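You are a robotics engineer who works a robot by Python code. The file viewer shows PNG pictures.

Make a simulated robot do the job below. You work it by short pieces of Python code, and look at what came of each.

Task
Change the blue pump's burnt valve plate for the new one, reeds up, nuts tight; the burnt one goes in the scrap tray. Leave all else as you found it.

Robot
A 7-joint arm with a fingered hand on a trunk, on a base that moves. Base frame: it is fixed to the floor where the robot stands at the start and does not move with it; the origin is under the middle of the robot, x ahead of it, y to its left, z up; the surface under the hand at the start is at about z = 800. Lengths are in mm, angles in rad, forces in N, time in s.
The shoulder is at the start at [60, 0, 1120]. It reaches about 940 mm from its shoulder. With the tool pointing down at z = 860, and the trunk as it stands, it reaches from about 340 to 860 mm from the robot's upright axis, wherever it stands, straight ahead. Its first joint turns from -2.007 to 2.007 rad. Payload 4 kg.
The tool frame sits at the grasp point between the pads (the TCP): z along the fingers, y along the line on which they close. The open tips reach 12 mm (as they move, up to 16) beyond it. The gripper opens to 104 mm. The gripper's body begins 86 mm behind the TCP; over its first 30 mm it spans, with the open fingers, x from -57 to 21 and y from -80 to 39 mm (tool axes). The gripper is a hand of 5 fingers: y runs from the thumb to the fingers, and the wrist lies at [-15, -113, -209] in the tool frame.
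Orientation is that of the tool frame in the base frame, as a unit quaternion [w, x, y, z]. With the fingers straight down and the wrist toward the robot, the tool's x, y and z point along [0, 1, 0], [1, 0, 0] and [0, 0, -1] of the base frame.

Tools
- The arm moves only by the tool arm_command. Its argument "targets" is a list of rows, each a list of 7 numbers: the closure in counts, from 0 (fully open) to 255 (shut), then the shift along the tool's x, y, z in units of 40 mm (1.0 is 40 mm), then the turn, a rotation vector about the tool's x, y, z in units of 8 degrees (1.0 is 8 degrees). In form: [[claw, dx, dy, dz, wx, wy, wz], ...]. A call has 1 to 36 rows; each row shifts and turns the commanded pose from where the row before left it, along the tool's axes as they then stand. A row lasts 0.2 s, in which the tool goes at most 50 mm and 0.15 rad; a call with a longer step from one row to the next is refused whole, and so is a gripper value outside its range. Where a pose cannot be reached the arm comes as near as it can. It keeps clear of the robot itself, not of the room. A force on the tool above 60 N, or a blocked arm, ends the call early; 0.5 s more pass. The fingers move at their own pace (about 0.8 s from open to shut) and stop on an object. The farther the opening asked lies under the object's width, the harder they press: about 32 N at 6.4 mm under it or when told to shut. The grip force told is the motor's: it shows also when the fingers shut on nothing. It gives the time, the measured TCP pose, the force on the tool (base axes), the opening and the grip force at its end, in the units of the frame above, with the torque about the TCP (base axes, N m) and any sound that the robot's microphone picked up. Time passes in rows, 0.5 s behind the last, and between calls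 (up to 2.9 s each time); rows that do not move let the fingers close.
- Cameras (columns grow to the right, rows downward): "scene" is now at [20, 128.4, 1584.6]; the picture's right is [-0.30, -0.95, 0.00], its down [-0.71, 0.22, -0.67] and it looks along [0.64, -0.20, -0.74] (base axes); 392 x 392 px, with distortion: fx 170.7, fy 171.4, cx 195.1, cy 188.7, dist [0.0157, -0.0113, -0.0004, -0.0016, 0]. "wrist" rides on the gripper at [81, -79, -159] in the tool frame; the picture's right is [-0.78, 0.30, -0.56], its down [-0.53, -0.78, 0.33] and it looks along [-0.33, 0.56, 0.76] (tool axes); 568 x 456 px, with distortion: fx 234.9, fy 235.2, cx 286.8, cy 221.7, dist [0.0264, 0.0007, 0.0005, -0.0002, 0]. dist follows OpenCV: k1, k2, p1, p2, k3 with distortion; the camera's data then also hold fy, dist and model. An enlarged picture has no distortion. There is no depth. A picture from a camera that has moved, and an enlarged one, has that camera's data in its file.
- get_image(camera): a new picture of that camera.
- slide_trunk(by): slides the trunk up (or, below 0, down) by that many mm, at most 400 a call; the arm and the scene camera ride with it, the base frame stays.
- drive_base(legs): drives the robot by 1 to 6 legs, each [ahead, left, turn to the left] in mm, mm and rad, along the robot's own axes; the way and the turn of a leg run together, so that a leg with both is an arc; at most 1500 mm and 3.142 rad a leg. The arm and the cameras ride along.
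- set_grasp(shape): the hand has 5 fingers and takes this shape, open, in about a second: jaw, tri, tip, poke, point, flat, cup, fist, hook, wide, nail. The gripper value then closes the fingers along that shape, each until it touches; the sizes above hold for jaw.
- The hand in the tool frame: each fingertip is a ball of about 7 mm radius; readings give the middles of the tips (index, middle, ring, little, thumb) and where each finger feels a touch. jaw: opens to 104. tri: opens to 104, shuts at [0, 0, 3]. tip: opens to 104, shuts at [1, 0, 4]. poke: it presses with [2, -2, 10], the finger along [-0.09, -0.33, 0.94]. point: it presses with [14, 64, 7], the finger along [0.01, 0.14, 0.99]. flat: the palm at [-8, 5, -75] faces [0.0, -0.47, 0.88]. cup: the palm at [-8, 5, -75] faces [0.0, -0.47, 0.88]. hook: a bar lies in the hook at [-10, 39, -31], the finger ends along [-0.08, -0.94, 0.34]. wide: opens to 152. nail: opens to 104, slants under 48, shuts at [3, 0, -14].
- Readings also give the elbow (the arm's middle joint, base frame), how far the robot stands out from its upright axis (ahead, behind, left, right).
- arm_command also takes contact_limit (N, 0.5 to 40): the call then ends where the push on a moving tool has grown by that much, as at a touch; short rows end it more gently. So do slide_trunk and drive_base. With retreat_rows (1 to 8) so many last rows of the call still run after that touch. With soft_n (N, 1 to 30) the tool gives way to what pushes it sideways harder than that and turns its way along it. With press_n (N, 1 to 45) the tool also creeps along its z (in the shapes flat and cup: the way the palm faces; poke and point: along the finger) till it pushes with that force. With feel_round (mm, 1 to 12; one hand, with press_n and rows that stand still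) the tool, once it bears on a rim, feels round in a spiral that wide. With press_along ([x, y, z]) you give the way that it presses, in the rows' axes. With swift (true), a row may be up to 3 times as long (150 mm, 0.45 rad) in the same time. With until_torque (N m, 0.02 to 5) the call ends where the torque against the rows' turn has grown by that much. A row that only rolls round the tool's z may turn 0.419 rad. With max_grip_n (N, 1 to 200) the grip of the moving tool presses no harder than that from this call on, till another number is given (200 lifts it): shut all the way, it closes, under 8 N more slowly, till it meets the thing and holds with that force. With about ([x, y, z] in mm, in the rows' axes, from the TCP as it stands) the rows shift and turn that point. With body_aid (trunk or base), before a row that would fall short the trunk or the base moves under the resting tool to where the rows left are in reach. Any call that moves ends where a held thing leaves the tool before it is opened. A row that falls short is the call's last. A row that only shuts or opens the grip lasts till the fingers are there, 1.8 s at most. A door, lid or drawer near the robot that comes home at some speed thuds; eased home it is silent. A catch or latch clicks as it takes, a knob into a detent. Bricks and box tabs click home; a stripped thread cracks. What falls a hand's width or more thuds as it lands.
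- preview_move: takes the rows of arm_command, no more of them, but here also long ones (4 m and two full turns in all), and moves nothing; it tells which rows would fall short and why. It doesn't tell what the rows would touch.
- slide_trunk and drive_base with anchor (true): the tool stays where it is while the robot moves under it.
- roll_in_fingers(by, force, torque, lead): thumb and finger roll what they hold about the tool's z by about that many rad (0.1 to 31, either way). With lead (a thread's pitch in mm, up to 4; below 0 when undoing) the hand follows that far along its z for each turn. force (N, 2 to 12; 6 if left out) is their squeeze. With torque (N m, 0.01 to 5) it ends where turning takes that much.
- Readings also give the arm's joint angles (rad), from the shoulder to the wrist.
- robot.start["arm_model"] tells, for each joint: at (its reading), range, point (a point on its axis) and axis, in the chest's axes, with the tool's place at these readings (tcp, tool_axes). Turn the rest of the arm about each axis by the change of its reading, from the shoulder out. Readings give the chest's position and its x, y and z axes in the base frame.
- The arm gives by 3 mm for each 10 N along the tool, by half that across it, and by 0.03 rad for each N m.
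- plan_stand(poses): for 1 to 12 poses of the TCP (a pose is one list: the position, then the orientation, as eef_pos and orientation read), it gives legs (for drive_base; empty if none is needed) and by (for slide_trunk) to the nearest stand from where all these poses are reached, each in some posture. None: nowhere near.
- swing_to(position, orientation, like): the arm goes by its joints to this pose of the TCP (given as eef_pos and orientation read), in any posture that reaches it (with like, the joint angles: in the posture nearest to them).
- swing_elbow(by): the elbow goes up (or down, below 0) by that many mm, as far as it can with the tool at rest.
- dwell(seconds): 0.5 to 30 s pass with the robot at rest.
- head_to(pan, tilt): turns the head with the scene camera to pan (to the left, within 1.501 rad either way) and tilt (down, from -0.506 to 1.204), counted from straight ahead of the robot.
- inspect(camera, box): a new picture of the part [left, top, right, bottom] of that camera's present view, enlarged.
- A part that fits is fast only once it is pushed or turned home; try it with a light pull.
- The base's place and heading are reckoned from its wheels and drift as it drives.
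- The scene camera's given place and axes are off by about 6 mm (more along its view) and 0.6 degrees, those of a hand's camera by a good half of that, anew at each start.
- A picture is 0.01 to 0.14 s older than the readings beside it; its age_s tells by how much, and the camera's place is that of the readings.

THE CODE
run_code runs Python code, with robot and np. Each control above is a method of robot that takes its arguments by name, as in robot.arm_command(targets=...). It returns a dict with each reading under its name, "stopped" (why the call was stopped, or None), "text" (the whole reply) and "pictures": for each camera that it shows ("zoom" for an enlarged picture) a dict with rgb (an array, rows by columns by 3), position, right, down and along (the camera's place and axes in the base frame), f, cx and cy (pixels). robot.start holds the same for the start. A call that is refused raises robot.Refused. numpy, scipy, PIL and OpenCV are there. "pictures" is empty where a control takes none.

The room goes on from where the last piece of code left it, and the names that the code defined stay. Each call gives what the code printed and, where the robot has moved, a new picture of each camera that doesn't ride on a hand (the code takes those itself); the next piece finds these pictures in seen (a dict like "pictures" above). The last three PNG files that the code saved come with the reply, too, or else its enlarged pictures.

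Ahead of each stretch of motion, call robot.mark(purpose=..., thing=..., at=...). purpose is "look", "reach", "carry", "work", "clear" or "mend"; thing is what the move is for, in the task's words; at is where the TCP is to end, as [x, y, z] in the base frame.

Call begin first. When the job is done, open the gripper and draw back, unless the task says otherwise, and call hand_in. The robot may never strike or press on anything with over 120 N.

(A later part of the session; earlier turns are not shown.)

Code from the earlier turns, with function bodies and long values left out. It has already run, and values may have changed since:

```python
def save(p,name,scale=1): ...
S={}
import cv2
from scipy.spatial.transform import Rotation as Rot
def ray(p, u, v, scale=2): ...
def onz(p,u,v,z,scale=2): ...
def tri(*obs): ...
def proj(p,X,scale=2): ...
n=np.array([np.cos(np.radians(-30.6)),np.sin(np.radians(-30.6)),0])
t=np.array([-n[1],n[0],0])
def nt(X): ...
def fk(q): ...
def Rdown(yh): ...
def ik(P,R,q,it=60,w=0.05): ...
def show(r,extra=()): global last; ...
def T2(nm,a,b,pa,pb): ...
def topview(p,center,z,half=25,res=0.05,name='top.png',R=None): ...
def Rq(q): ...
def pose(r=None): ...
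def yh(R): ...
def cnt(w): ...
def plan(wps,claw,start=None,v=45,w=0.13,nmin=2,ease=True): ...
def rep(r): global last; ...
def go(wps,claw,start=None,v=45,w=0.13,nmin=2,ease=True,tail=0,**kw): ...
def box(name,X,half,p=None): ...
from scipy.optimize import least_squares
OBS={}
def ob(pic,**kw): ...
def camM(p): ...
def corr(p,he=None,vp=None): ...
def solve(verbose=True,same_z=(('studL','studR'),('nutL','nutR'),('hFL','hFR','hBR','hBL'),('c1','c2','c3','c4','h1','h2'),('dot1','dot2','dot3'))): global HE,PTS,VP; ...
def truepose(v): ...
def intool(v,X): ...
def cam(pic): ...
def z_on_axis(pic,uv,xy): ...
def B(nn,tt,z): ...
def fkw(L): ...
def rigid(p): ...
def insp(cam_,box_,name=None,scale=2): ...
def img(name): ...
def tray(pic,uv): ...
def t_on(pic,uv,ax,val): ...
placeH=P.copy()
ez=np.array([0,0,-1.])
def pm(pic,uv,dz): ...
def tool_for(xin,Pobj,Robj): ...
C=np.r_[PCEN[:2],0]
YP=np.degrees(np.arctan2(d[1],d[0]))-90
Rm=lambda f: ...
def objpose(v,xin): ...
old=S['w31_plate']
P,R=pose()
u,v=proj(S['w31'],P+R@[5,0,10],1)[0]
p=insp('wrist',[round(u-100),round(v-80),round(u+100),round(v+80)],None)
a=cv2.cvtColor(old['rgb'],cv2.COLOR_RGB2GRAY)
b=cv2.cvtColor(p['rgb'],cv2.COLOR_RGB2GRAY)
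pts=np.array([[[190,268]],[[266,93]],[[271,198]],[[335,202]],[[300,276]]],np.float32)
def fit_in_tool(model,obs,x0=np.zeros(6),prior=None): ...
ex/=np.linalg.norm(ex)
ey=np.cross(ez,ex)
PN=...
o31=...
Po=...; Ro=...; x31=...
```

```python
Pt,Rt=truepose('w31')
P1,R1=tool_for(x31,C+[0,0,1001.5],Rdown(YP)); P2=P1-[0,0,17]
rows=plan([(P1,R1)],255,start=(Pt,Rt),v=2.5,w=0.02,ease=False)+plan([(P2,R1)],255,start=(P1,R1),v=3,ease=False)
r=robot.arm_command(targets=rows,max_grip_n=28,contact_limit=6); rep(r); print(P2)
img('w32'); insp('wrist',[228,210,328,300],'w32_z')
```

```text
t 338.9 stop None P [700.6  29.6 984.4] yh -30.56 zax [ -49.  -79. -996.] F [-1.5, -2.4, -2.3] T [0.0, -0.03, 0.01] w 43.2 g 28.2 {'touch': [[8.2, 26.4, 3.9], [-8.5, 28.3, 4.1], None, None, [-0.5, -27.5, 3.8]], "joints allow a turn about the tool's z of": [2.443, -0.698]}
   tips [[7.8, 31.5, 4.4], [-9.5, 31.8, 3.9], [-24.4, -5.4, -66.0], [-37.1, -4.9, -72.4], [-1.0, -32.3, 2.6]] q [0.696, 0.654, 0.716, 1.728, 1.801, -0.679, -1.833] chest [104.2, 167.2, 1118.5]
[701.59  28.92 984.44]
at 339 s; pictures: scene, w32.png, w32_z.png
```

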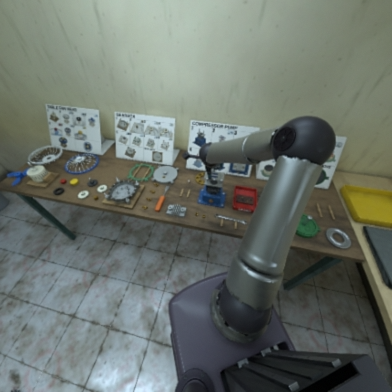

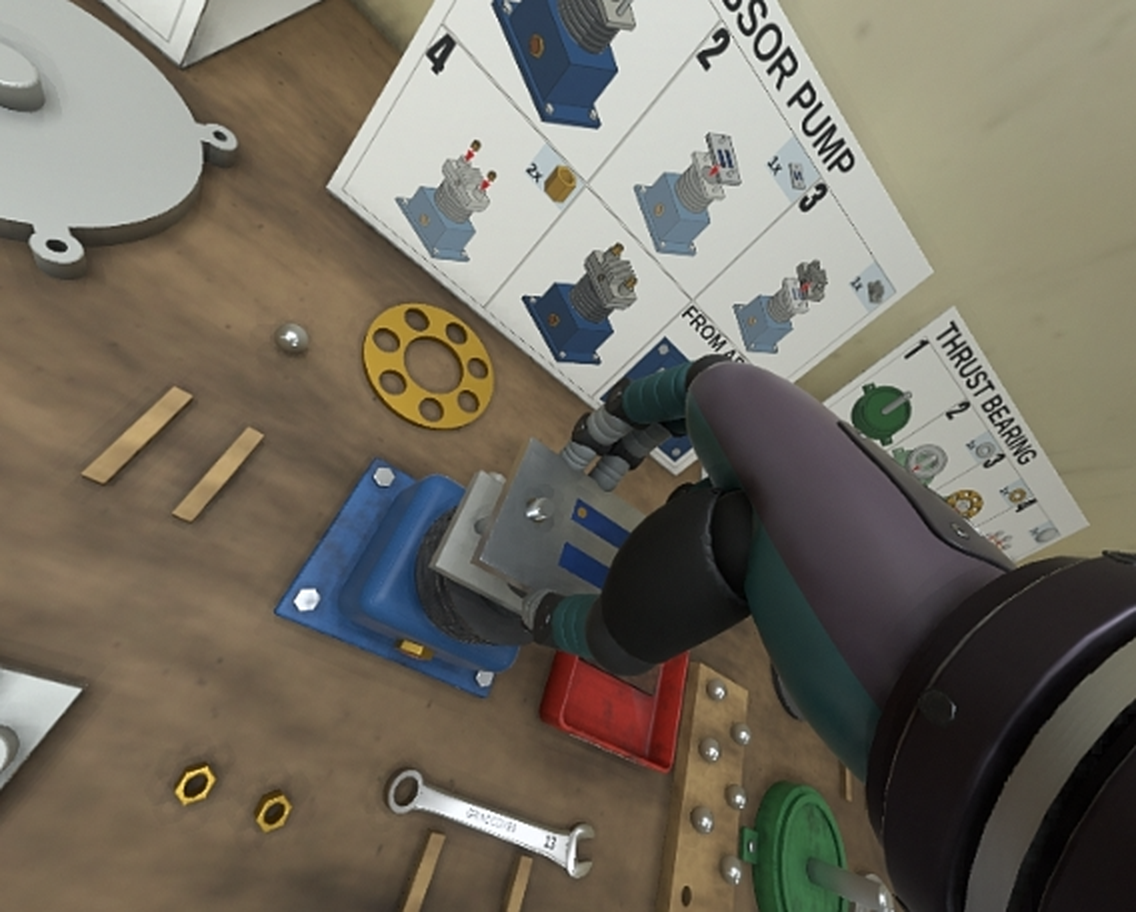

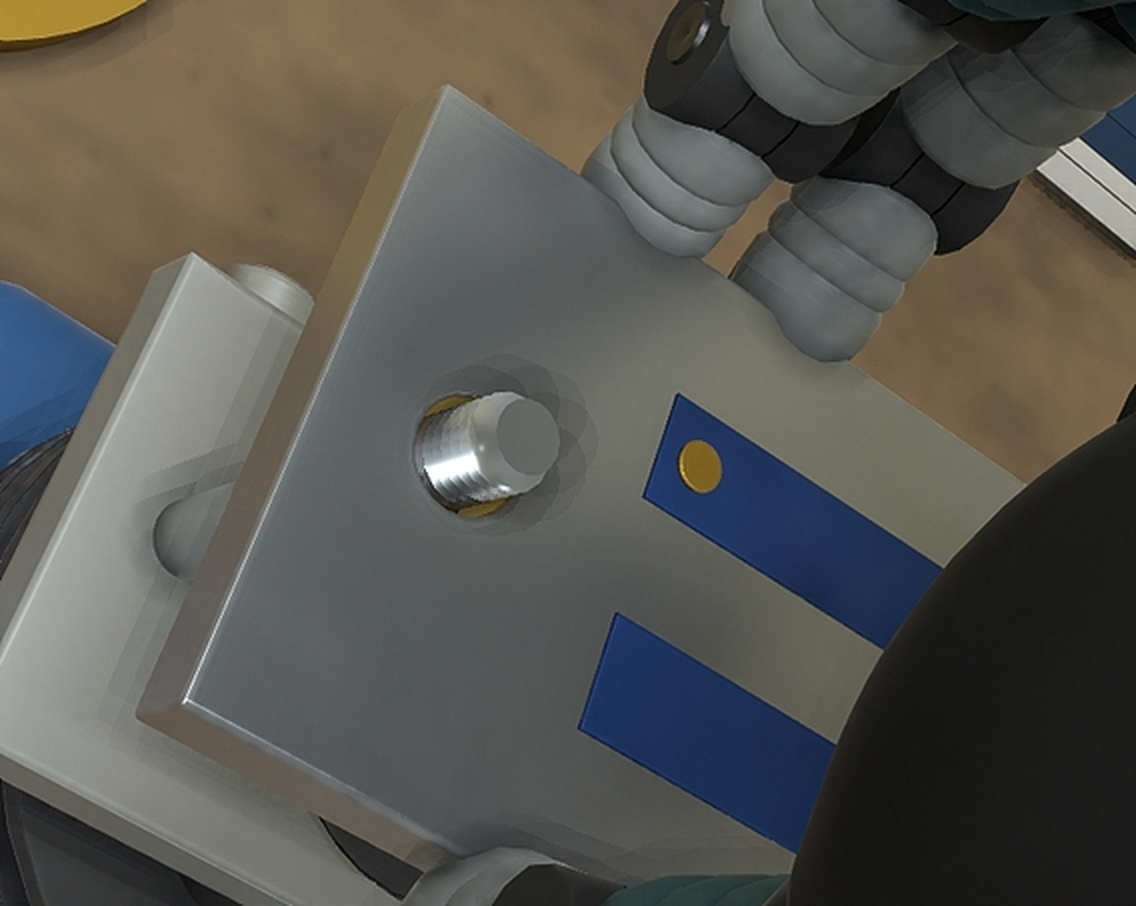

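```python
P3=P2-0.6*t-[0,0,8]; P4=P3-[0,0,26]; P5=P4-[0,0,12]
rows=plan([(P3,R1),(P4,R1)],255,start=(P2,R1),v=5,ease=False)+plan([(P5,R1)],255,start=(P4,R1),v=2.5,ease=False)
r=robot.arm_command(targets=rows,max_grip_n=28,contact_limit=7); rep(r)
img('w33'); insp('wrist',[200,190,350,320],'w33_z')
```

```text
t 341.9 stop stopped in row 12: the force on the tool changed by as much as was asked; the commanded pose now lies on the row's line, as far along as the tool got P [701.2  30.3 943.1] yh -30.36 zax [ -47.  -78. -996.] F [0.2, -1.1, -1.2] T [0.03, -0.02, 0.03] w 43.3 g 28.3 {'touch': [[7.8, 27.0, 3.8], [-8.5, 26.6, 4.3], None, None, [0.3, -28.7, 3.3]], "joints allow a turn about the tool's z of": [2.793, -0.698], 'stopped in row 12': "the force on the tool changed by as much as was asked; the commanded pose now lies on the row's line, as far along as the tool got"}
   tips [[7.8, 31.5, 4.4], [-9.5, 31.8, 3.9], [-24.4, -5.4, -66.0], [-37.1, -4.9, -72.4], [-0.1, -32.6, 2.9]] q [0.651, 0.721, 0.646, 1.745, 1.67, -0.634, -1.696] chest [104.4, 167.4, 1118.3]
at 342 s; pictures: scene, w33.png, w33_z.png
```

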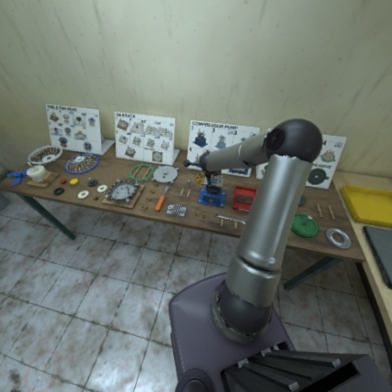

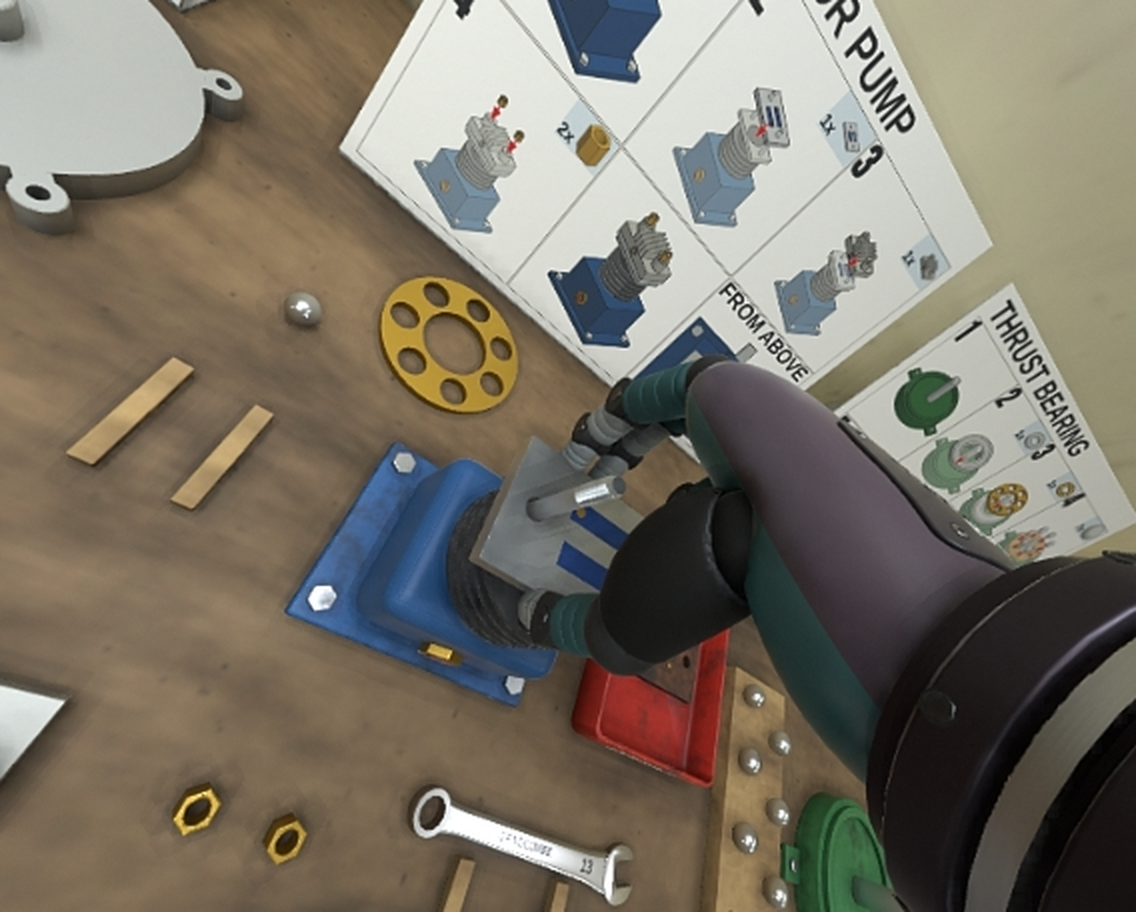

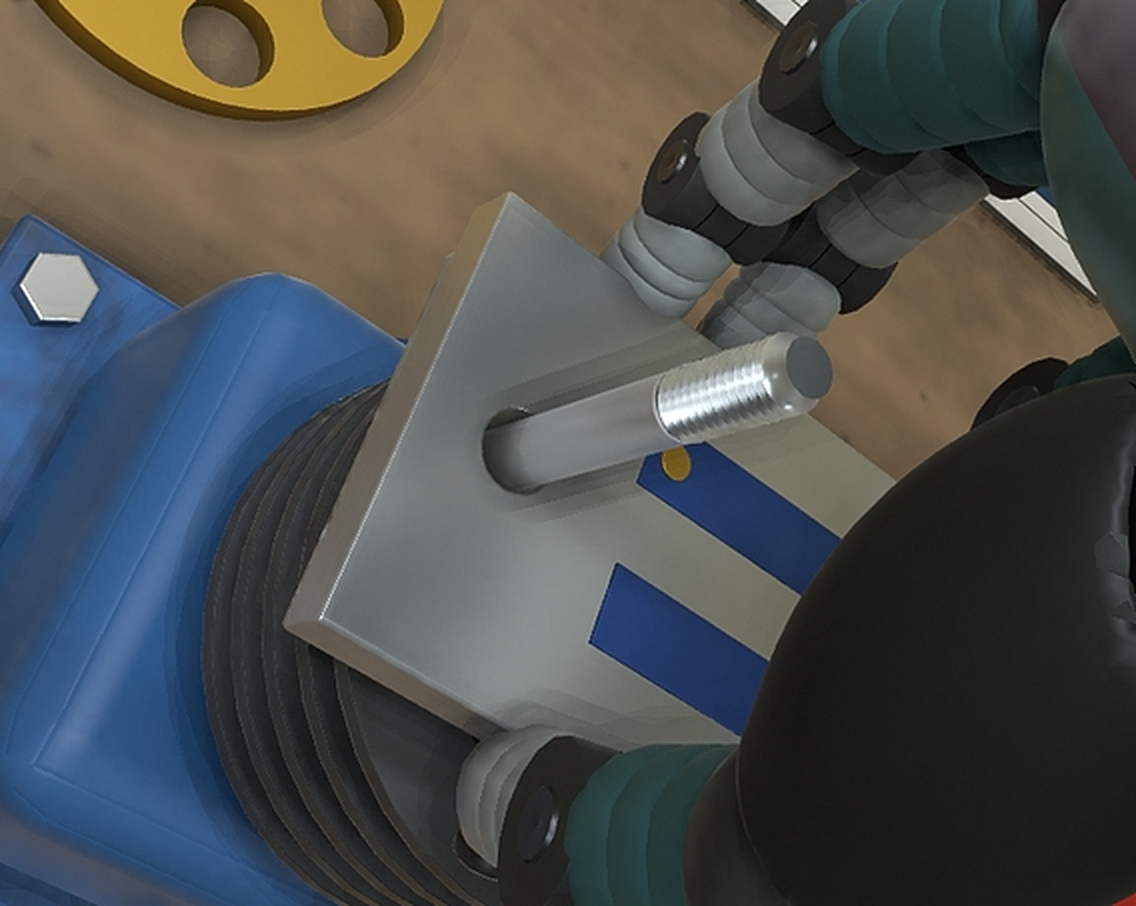

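```python
P=S['w33']['tcp'].copy()
robot.mark(purpose='clear',thing='new valve plate',at=list(P+[0,0,68]))
r=robot.arm_command(targets=[[cnt(72),0,0,0,0,0,0]]*2,max_grip_n=24); rep(r)
img('w34')
rows=plan([(P+[0,0,68],Rdown(YP))],cnt(72),start=(P,R1),v=25)
r=robot.arm_command(targets=rows); rep(r)
img('w35'); box('w35_pump',C+[0,0,955],85); insp('wrist',[0,310,160,440],'w35_head')
```

```text
t 343.4 stop None P [698.7  29.8 943.7] yh -30.56 zax [ -49.  -79. -996.] F [0.6, 0.2, 0.2] T [0.01, 0.02, 0.02] w 72.9 g 0.1 {'mean force': [0.16, -0.13, -0.09], "joints allow a turn about the tool's z of": [2.793, -0.698]}
   tips [[8.6, 43.3, 4.1], [-8.5, 43.8, 3.4], [-24.7, -7.2, -55.9], [-35.7, -8.3, -62.2], [0.2, -43.4, 3.0]] q [0.651, 0.721, 0.646, 1.749, 1.667, -0.634, -1.693] chest [104.2, 167.6, 1118.5]
t 344.9 stop None P [ 701.    28.4 1011.9] yh -30.00 zax [   -4.    -0. -1000.] F [0.2, 0.0, -0.2] T [-0.02, 0.03, 0.01] w 72.9 g 0.0 {"joints allow a turn about the tool's z of": [2.443, -0.698]}
   tips [[8.6, 43.3, 4.1], [-8.5, 43.8, 3.4], [-24.7, -7.2, -55.9], [-35.7, -8.3, -62.2], [0.2, -43.4, 3.0]] q [0.803, 0.607, 0.794, 1.73, 1.923, -0.623, -1.939] chest [104.0, 167.5, 1118.5]
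at 345 s; pictures: scene, w35.png, w35_pump.png, w35_head.png
```

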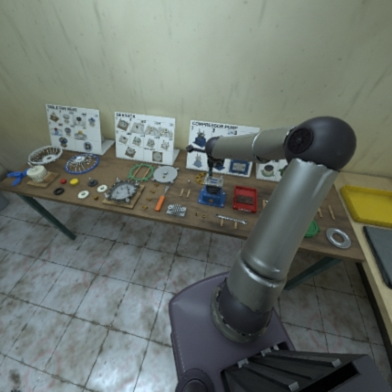

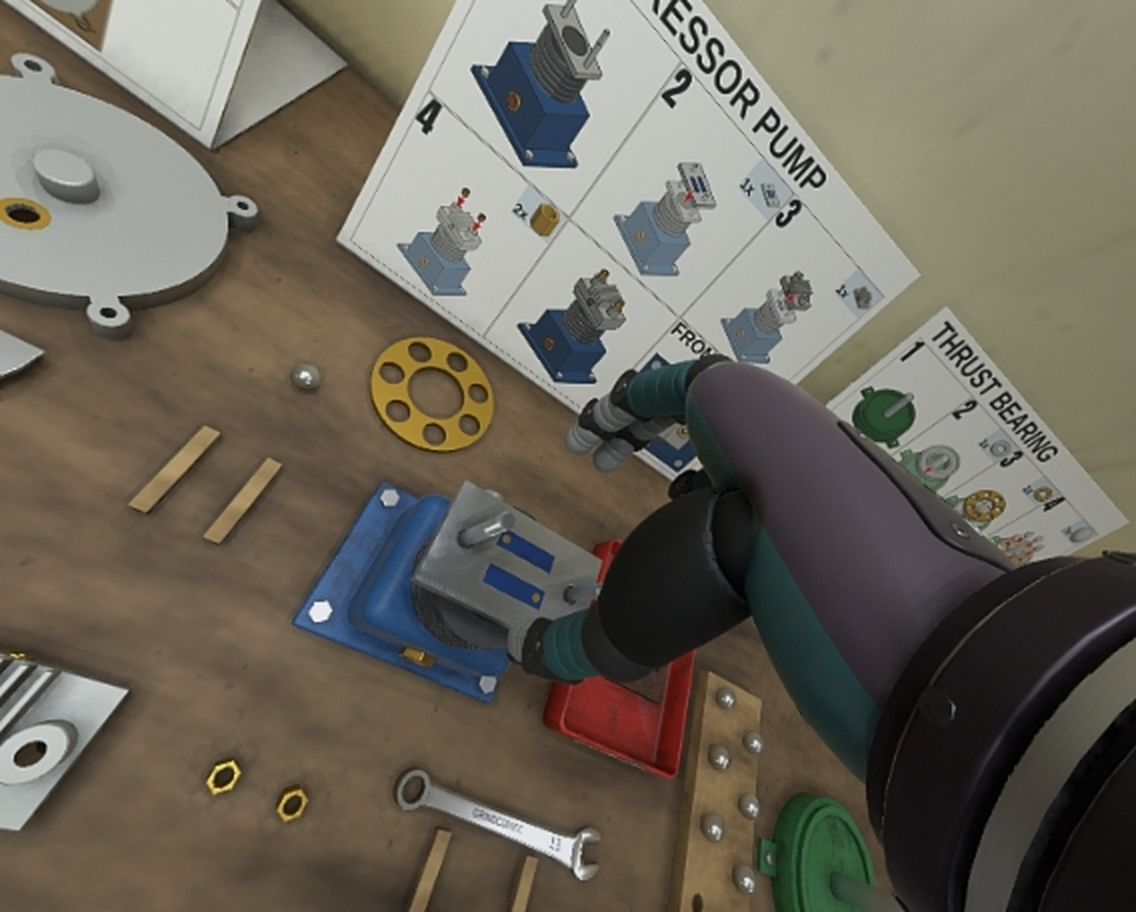

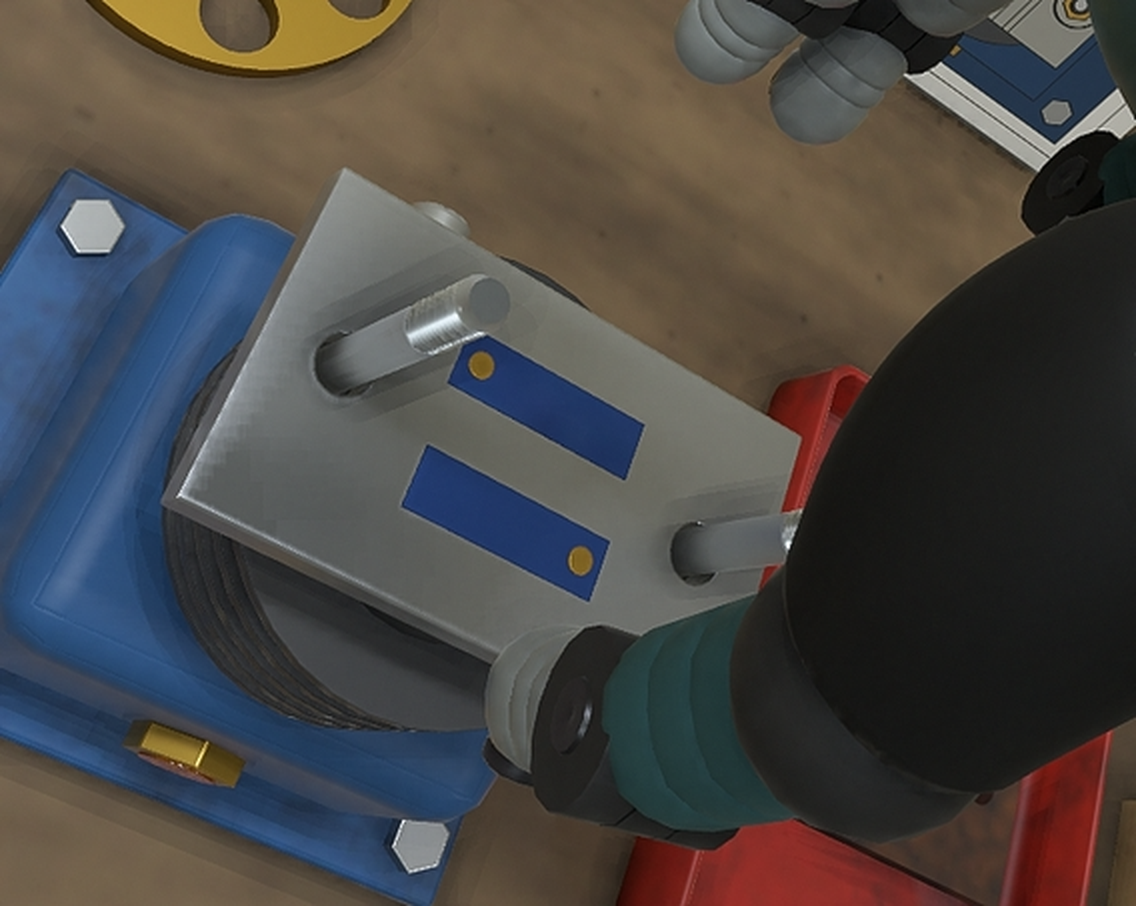

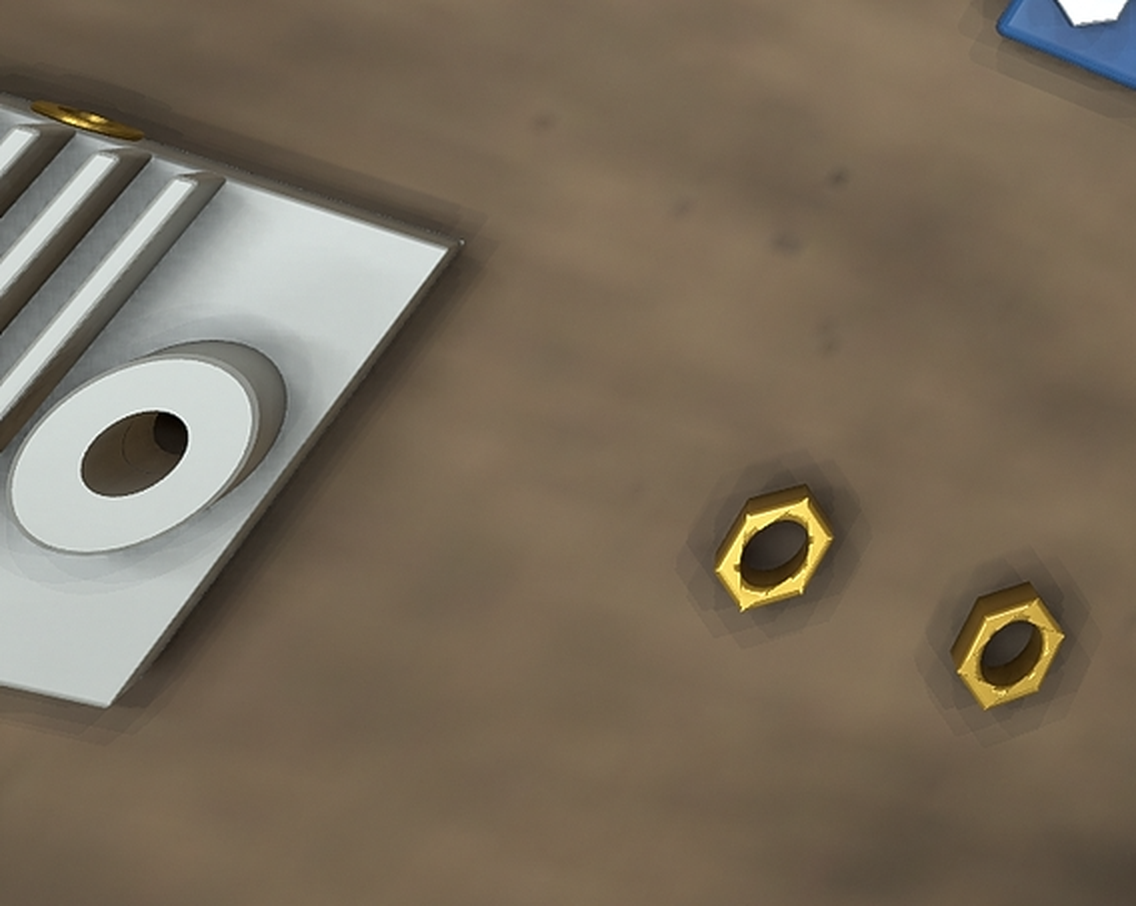

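```python
ob('w35_pump',studL=(490,301),boltBL=(92,225),boltFR=(421,846)); ob('w35_head',nL=(774,554),nR=(1010,654)); ob('w35',boltFL=(320,611),ring=(413,791))
solve(False)
x35=fit_in_tool(PN,[('w35_pump',k,uv) for k,uv in dict(FL=(178,497),BL=(345,168),rB=(481,365),a2=(448,383),b1=(428,445),b2=(402,507),FLb=(163,503)).items()])
Po,Ro=objpose('w35',x35); print('plate',Po,np.degrees(Rot.from_matrix(Rdown(YP).T@Ro).as_rotvec()))
zh=815.6
hb=onz(cam('w35_head'),449,246,zh); hf=onz(cam('w35_head'),108,707,zh); print(hb,hf,np.linalg.norm(hb-hf))
YH=np.degrees(np.arctan2(*(hb-hf)[1::-1])); HC=(hb+hf)/2+48*Rdown(YH)[:,0]; print(HC,YH,placeH)
Pt,Rt=truepose('w35')
Ph=np.r_[HC[:2],0]+Rdown(YH)@[0.5,0.4,0]
robot.mark(purpose='reach',thing='pump head',at=list(Ph+[0,0,813.5]))
go([(B(500,470,1000),Rdown(YP)),(Ph+[0,-4,890],Rdown(YH)),(Ph+[0,0,845],Rdown(YH)),(Ph+[0,0,814],Rdown(YH))],cnt(74),start=(Pt,Rt),v=36)
img('w36'); P,R=pose(); box('w36_head',P,110)
```

```text
cost 78.47790514898693 HE [ 0.4  -1.23 -1.69] [-7.35 -1.08 -0.46] sd [0.36 0.42 0.72] [1.46 1.09 1.62]
[(('hFRb', 'w1_pump'), [2.1, -1.5]), (('hFR', 'w8_pump'), [2.9, -2.2]), (('hFLb', 'w11_pump'), [2.2, -0.6]), (('c2', 'w5_all'), [0.3, 2.6])]
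in tool [-15.55  -0.44  68.77] deg [-0.12 -0.   -0.35] sd [0.24 0.29 0.72] [0.8  0.72 0.19] res [ 0.9  1.  -0.8  0.3  1.5  0.4 -0.   0.3 -0.5  0.1  0.1 -0.7 -1.1 -1.3]
plate [692.53  15.39 943.36] [ 0.07 -0.18 -0.15]
[661.41 176.06 815.6 ] [612.46 203.41 815.6 ] 56.07056006642759
[660.35 231.64 815.6 ] -29.19750869614886 [661.21 231.27 814.63]
12 rows
t 347.7 stop None P [661.9 233.7 812.3] yh -29.17 zax [    0.    -4. -1000.] F [-0.1, 0.5, 0.0] T [-0.02, -0.03, -0.03] w 74.2 g 0.0 {"joints allow a turn about the tool's z of": [5.411, -4.189]}
   tips [[8.9, 43.4, 4.1], [-8.5, 43.8, 3.4], [-24.7, -7.2, -55.9], [-35.7, -8.3, -62.2], [-0.4, -44.9, 3.2]] q [0.19, 0.981, 0.574, 1.869, 1.229, -0.826, -0.862] chest [104.5, 167.8, 1118.3]
at 348 s; pictures: scene, w36.png, w36_head.png
```

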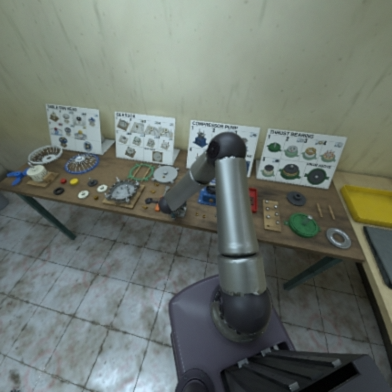

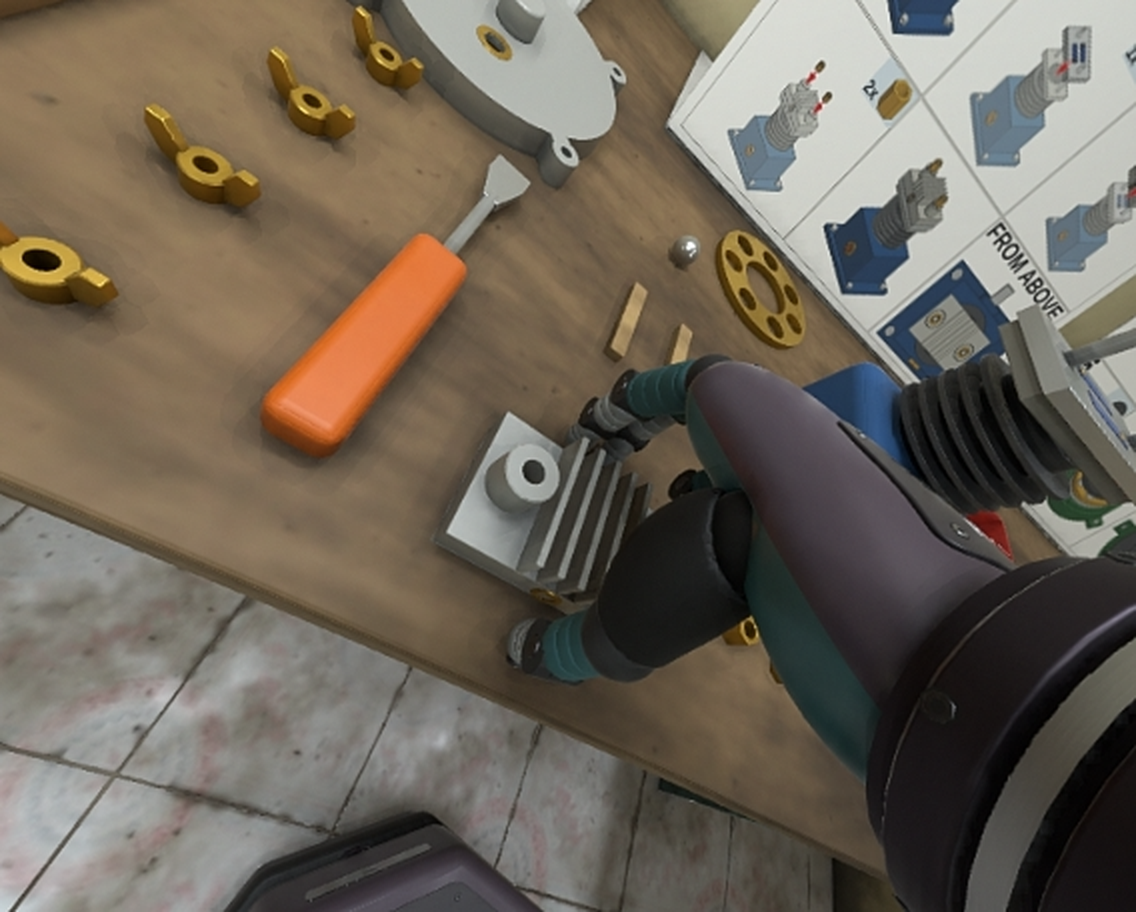

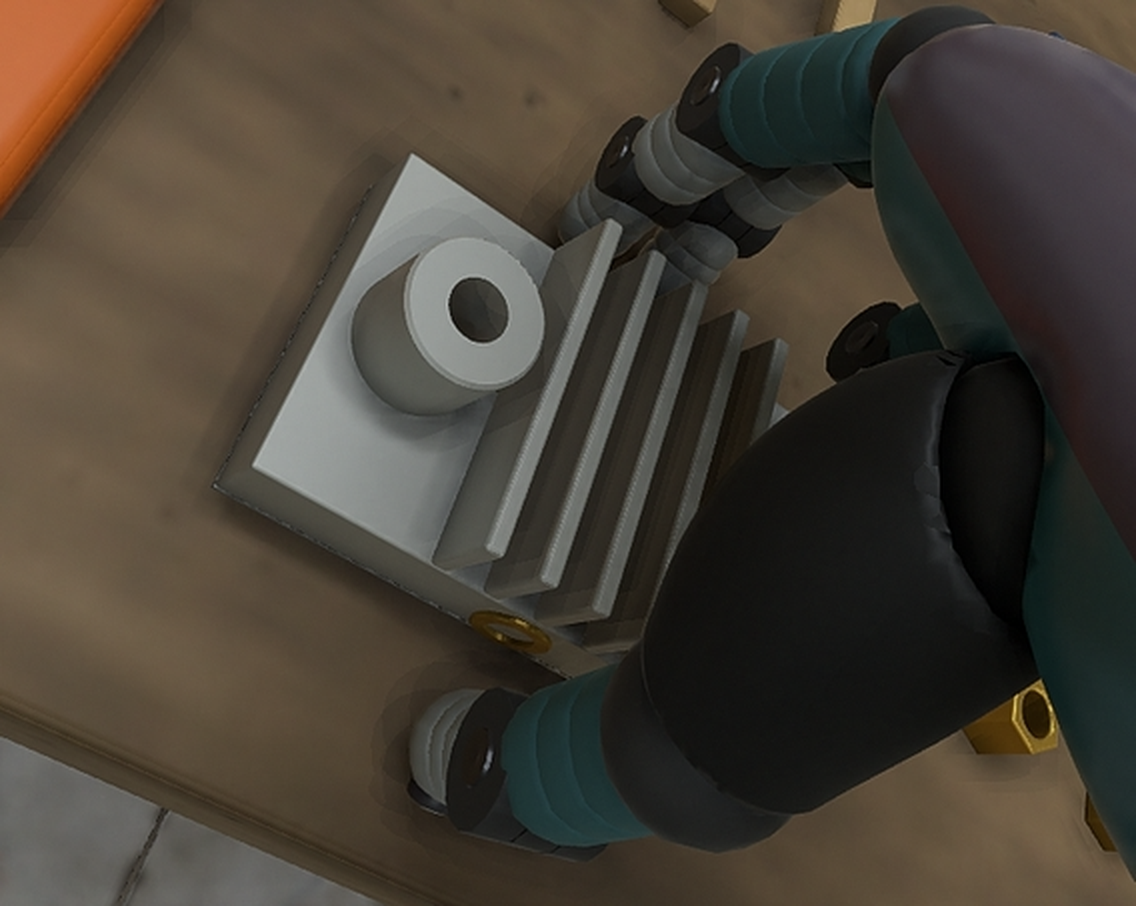

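```python
ob('w18_pump',studL=(491,287),boltBL=(97,289),boltFR=(389,843),hFL=(219,470),hBL=(382,154),hFLb=(182,488)); ob('w18',h1=(107,369),h2=(208,474),boltFL=(307,594),nL=(183,793),nR=(269,827),ring=(416,808))
solve(False); PCEN=(PTS['studL']+PTS['studR'])/2; C=np.r_[PCEN[:2],0]; zH=PTS['hFL'][2]; EH=Rdown(YP).T
def hm(pic,uv,dz): return EH@(onz(cam(pic),*uv,zH-dz)-(C+[0,0,zH]))
HM={k:hm('w18_pump',uv,dz) for k,uv,dz in [('FL',(219,470),0),('BL',(382,154),0),('FLb',(182,488),15.1),('hole',(446,312),-17),('f1B',(583,218),-16),('f1F',(461,559),-16),('f5B',(753,336),-16)]}; print(HM)
x20=fit_in_tool(HM,[('w20_pump',k,uv) for k,uv in dict(BL=(425,139),FL=(260,458),FLb=(224,471),hole=(487,297),f1B=(625,205),f1F=(502,545),f5B=(795,324)).items()])
x36=fit_in_tool(HM,[('w36_head',k,uv) for k,uv in dict(BL=(412,153),FL=(252,466),FLb=(213,486),hole=(477,310),f1B=(612,218),f1F=(494,557),f5B=(778,338)).items()])
```

```text
cost 80.90282697104854 HE [ 0.39 -1.26 -1.67] [-7.46 -1.03 -0.33] sd [0.35 0.42 0.7 ] [1.45 1.08 1.61]
[(('hFLb', 'w0_pump'), [-0.2, -2.1]), (('hFRb', 'w1_pump'), [2.1, -1.5]), (('hFR', 'w8_pump'), [2.9, -2.2]), (('hFLb', 'w11_pump'), [2.3, -0.6]), (('c2', 'w5_all'), [0.3, 2.6])]
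{'FL': array([ 47.72, -27.7 ,   0.  ]), 'BL': array([47.79, 27.61,  0.  ]), 'FLb': array([ 47.9, -27.7,  15.1]), 'hole': array([ 33.63,   0.74, -17.  ]), 'f1B': array([ 19.05,  27.88, -16.  ]), 'f1F': array([ 17.96, -28.02, -16.  ]), 'f5B': array([-16.9 ,  27.96, -16.  ])}
in tool [-0.34 -0.83 -1.98] deg [-0.59  0.12  0.26] sd [0.12 0.19 0.31] [0.27 0.26 0.14] res [-0.2  0.5  0.3 -2.7 -0.5  1.6  0.7  1.5  0.4 -0.5 -0.6  0.6 -0.1 -1. ]
in tool [-1.93  0.89 -3.46] deg [-0.02  0.54  0.27] sd [0.12 0.2  0.31] [0.27 0.25 0.14] res [-0.6  0.5 -0.1  0.6 -0.6 -0.9  1.2  0.5 -0.2  0.5 -0.3 -0.7  0.6 -0.6]
at 348 s; pictures: none, as the robot has not moved
```

```python
r=robot.arm_command(targets=[[cnt(60),-1.6/40,1.5/40,-1.1/40,0,0,0]]+[[255,0,0,0,0,0,0]]*2,max_grip_n=24); rep(r)
assert r['grip_force']>15 and r['touch'][0] and r['touch'][1] and r['touch'][4]
xin=np.r_[-0.35,-0.7,-2.0,0,0,0]
Pa,Ra=tool_for(xin,C+[0,0,990+6+15.2],Rdown(YP))
robot.mark(purpose='carry',thing='pump head',at=list(Pa-[0,0,51.5]))
P0=np.array([661.2,231.7,813.8]); R0_=Rdown(-29.2)
wps=[(P0+[0,0,30],R0_),(B(480,500,950),Rdown(-29.4)),(B(545,425,1026),Ra),(Pa+[0,0,11]+6*t-6*n,Ra),(Pa,Ra)]
rows=plan(wps,255,start=(P0,R0_),v=34); print(len(rows),robot.preview_move(targets=rows)['text'])
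r=robot.arm_command(targets=rows,max_grip_n=24); rep(r)
img('w37'); P,R=pose(); box('w37_head',P+[0,0,-10],110); insp('wrist',[60,220,250,420],'w37_left')
```

```text
t 349.7 stop None P [658.8 231.6 813.5] yh -29.17 zax [    0.    -4. -1000.] F [-0.7, 0.3, -0.7] T [0.0, 0.0, 0.01] w 45.4 g 23.6 {'mean force': [-0.2, -0.12, -0.21], 'touch': [[9.3, 27.2, 4.2], [-9.6, 27.7, 4.0], None, None, [-0.3, -29.0, 2.9]], "joints allow a turn about the tool's z of": [5.411, -4.189]}
   tips [[9.3, 31.6, 3.9], [-10.1, 31.8, 4.2], [-24.7, -7.1, -62.8], [-35.9, -7.1, -68.8], [-0.5, -32.8, 2.4]] q [0.195, 0.979, 0.572, 1.873, 1.225, -0.82, -0.864] chest [104.3, 167.8, 1118.3]
13 every row is in reach
fingertips at the last pose, as now bent (base frame): [[726.0, 6.0, 1005.0], [717.0, -10.0, 1005.0], [675.0, -4.0, 1072.0], [669.0, -14.0, 1077.0], [665.0, 30.0, 1006.0]]
t 352.8 stop None P [ 693.    12.4 1008.6] yh -29.59 zax [    2.    -3. -1000.] F [0.5, -0.8, -2.9] T [0.0, 0.01, 0.02] w 45.1 g 24.1 {'touch': [[8.8, 27.9, 3.8], [-9.3, 27.2, 3.2], None, None, [-0.5, -29.2, 3.7]], "joints allow a turn about the tool's z of": [2.443, -0.698]}
   tips [[9.3, 31.6, 3.9], [-8.6, 31.3, 4.5], [-24.7, -4.3, -65.0], [-37.1, -5.3, -71.2], [-0.5, -32.8, 2.4]] q [0.838, 0.597, 0.775, 1.751, 1.929, -0.574, -1.969] chest [104.1, 165.8, 1118.9]
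at 353 s; pictures: scene, w37.png, w37_head.png, w37_left.png
```

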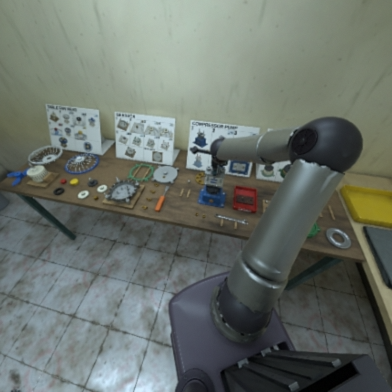

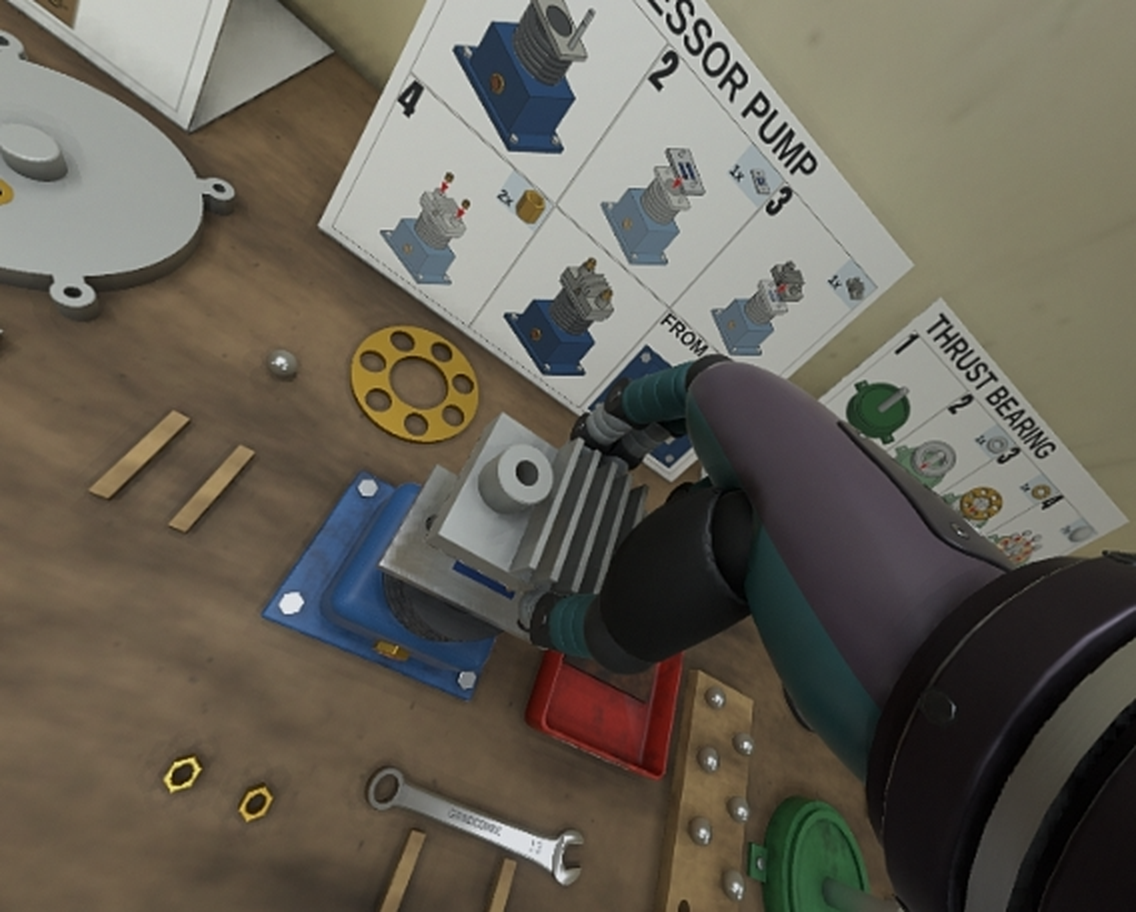

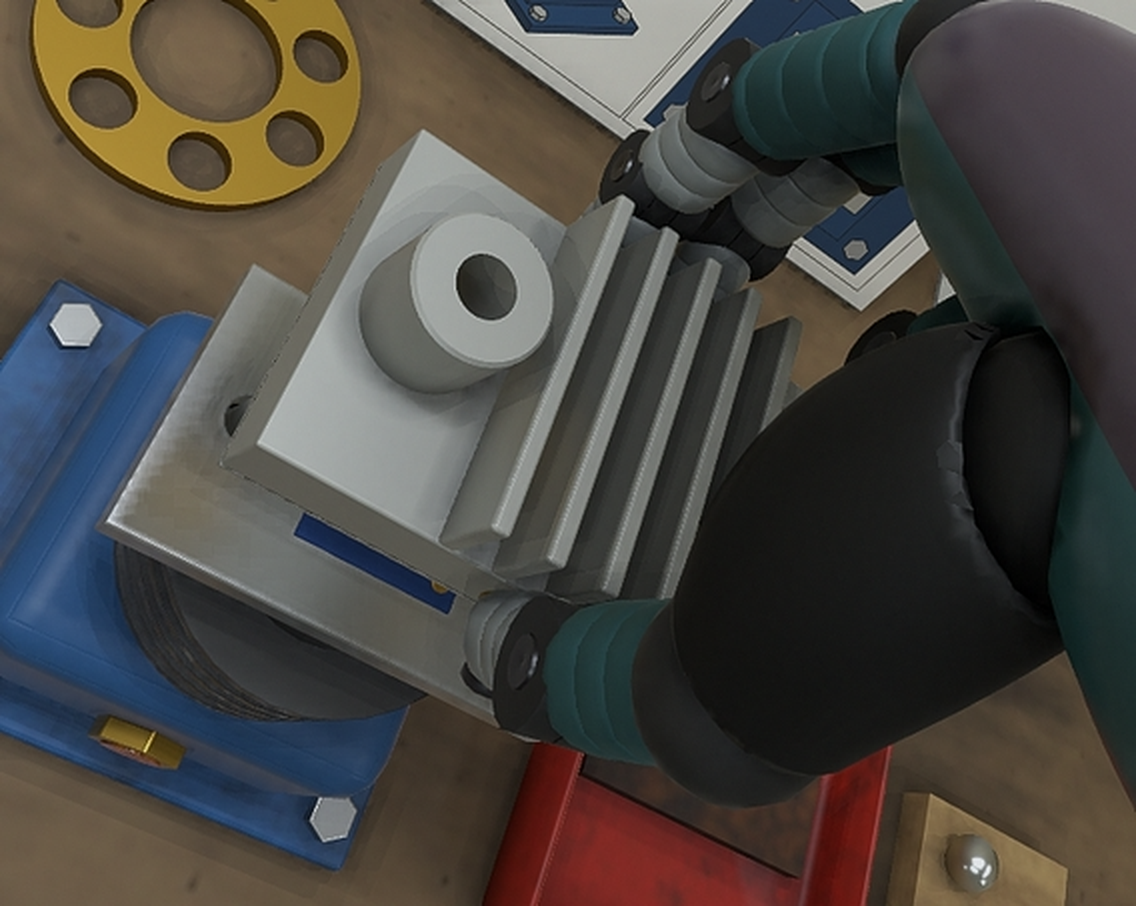

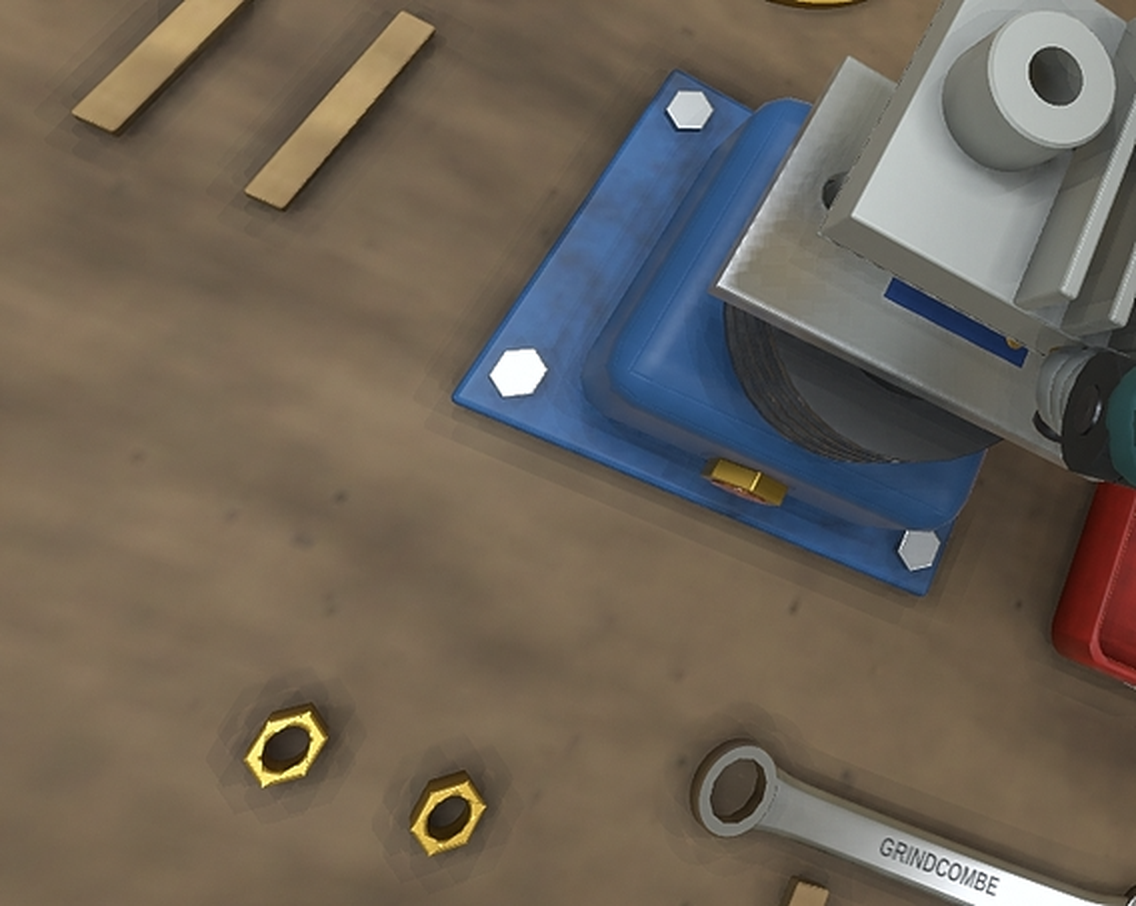

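```python
ob('w37_head',boltBL=(75,325),boltFR=(334,819),pFL=(108,521),pBL=(254,264)); ob('w37_left',boltFL=(518,372),nL=(287,747),nR=(449,817),ring=(738,789))
ob('w35_pump',pFL=(178,497),pBL=(345,168)); ob('w33_z',pFL=(320,621),pBL=(510,192),studL=(809,367),boltBL=(58,285)); ob('w33',boltFL=(322,598),boltFR=(514,685),nL=(198,812),nR=(287,843),ring=(433,813))
del OBS['pFL']['w33_z'],OBS['pBL']['w33_z']
ob('w36',pFL=(1057,402)); del OBS['pFL']['w36']
OBS.pop('pFL');OBS.pop('pBL')
solve(False); PCEN=(PTS['studL']+PTS['studR'])/2; C=np.r_[PCEN[:2],0]; print(PCEN)
x37=fit_in_tool(HM,[('w37_head',k,uv) for k,uv in dict(BL=(422,129),FL=(257,445),FLb=(221,461),hole=(487,286),f1B=(625,195),f1F=(499,537),f5B=(795,317)).items()])
Po,Ro=objpose('w37',x37); print(Po,yh(Ro),np.degrees(Rot.from_matrix(Rdown(YP).T@Ro).as_rotvec()))
for s,k in ((34,'studL'),(-34,'studR')): print(k,Rdown(YP).T@(Po+Ro@[s,0,15.1]-PTS[k]))
# cross-check: the seated plate's corners seen in this view
for uv,m in (((108,521),(47.55,-27.65)),((254,264),(47.8,27.66))): print(Rdown(YP).T@(onz(cam('w37_head'),*uv,943.8)-C),m)
for uv,m in (((178,497),(47.55,-27.65)),((345,168),(47.8,27.66))): print(Rdown(YP).T@(onz(cam('w35_pump'),*uv,943.8)-C),m)
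```

```text
cost 84.93226183849154 HE [ 0.4  -1.26 -1.63] [-7.51 -1.09 -0.4 ] sd [0.35 0.42 0.69] [1.44 1.07 1.59]
[(('hFLb', 'w0_pump'), [-0.2, -2.1]), (('hFRb', 'w1_pump'), [2.1, -1.5]), (('hFR', 'w8_pump'), [2.9, -2.2]), (('hFLb', 'w11_pump'), [2.3, -0.6]), (('c2', 'w5_all'), [0.3, 2.6])]
[692.7   14.65 989.92]
in tool [-0.09 -0.81 -3.31] deg [-0.42  0.13  0.66] sd [0.11 0.19 0.31] [0.27 0.25 0.13] res [ 1.8  0.  -0.  -0.9 -1.4  1.1 -0.4  1.7  0.1  0.2  0.3 -0.9 -0.2 -1.2]
[ 692.83   13.11 1012.47] -30.21560144833973 [-0.52 -0.03  0.41]
studL [-1.3   1.26 -7.41]
studR [-1.27  0.78 -7.5 ]
[  48.35  -28.31 -943.8 ] (47.55, -27.65)
[  48.57   26.52 -943.8 ] (47.8, 27.66)
[  48.31  -28.36 -943.8 ] (47.55, -27.65)
[  48.44   26.76 -943.8 ] (47.8, 27.66)
at 353 s; pictures: none, as the robot has not moved
```

```python
Pt,Rt=truepose('w37')
P1,R1=tool_for(x37,C+[0,0,1008.3],Rdown(YP)); P2=P1-[0,0,12]; P3=P2-[0,0,29]; P4=P3-[0,0,12.5]
rows=plan([(P1,R1)],255,start=(Pt,Rt),v=2.5,w=0.02,ease=False)+plan([(P2,R1)],255,start=(P1,R1),v=3,ease=False)+plan([(P3,R1)],255,start=(P2,R1),v=5,ease=False)+plan([(P4,R1)],255,start=(P3,R1),v=2.5,ease=False)
r=robot.arm_command(targets=rows,max_grip_n=24,contact_limit=8); rep(r); print(len(rows),P1-[0,0,48.8])
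img('w38'); P,R=pose(); box('w38_head',P+[0,0,0],110)
```

```text
t 357.0 stop None P [694.   14.1 955.8] yh -29.07 zax [   -0.     4. -1000.] F [-0.9, -1.9, 5.1] T [-0.04, -0.03, -0.01] w 45.1 g 23.5 {'touch': [[8.0, 26.7, 3.9], [-8.8, 27.5, 3.9], None, None, [-1.8, -29.2, 2.9]], "joints allow a turn about the tool's z of": [5.76, -0.698]}
   tips [[7.9, 31.2, 4.0], [-8.6, 31.3, 4.5], [-24.7, -4.4, -65.0], [-37.1, -5.3, -71.2], [-0.2, -33.2, 2.8]] q [0.752, 0.679, 0.66, 1.78, 1.733, -0.494, -1.77] chest [103.2, 165.6, 1119.4]
19 [693.43  14.34 956.18]
at 357 s; pictures: scene, w38.png, w38_head.png
```

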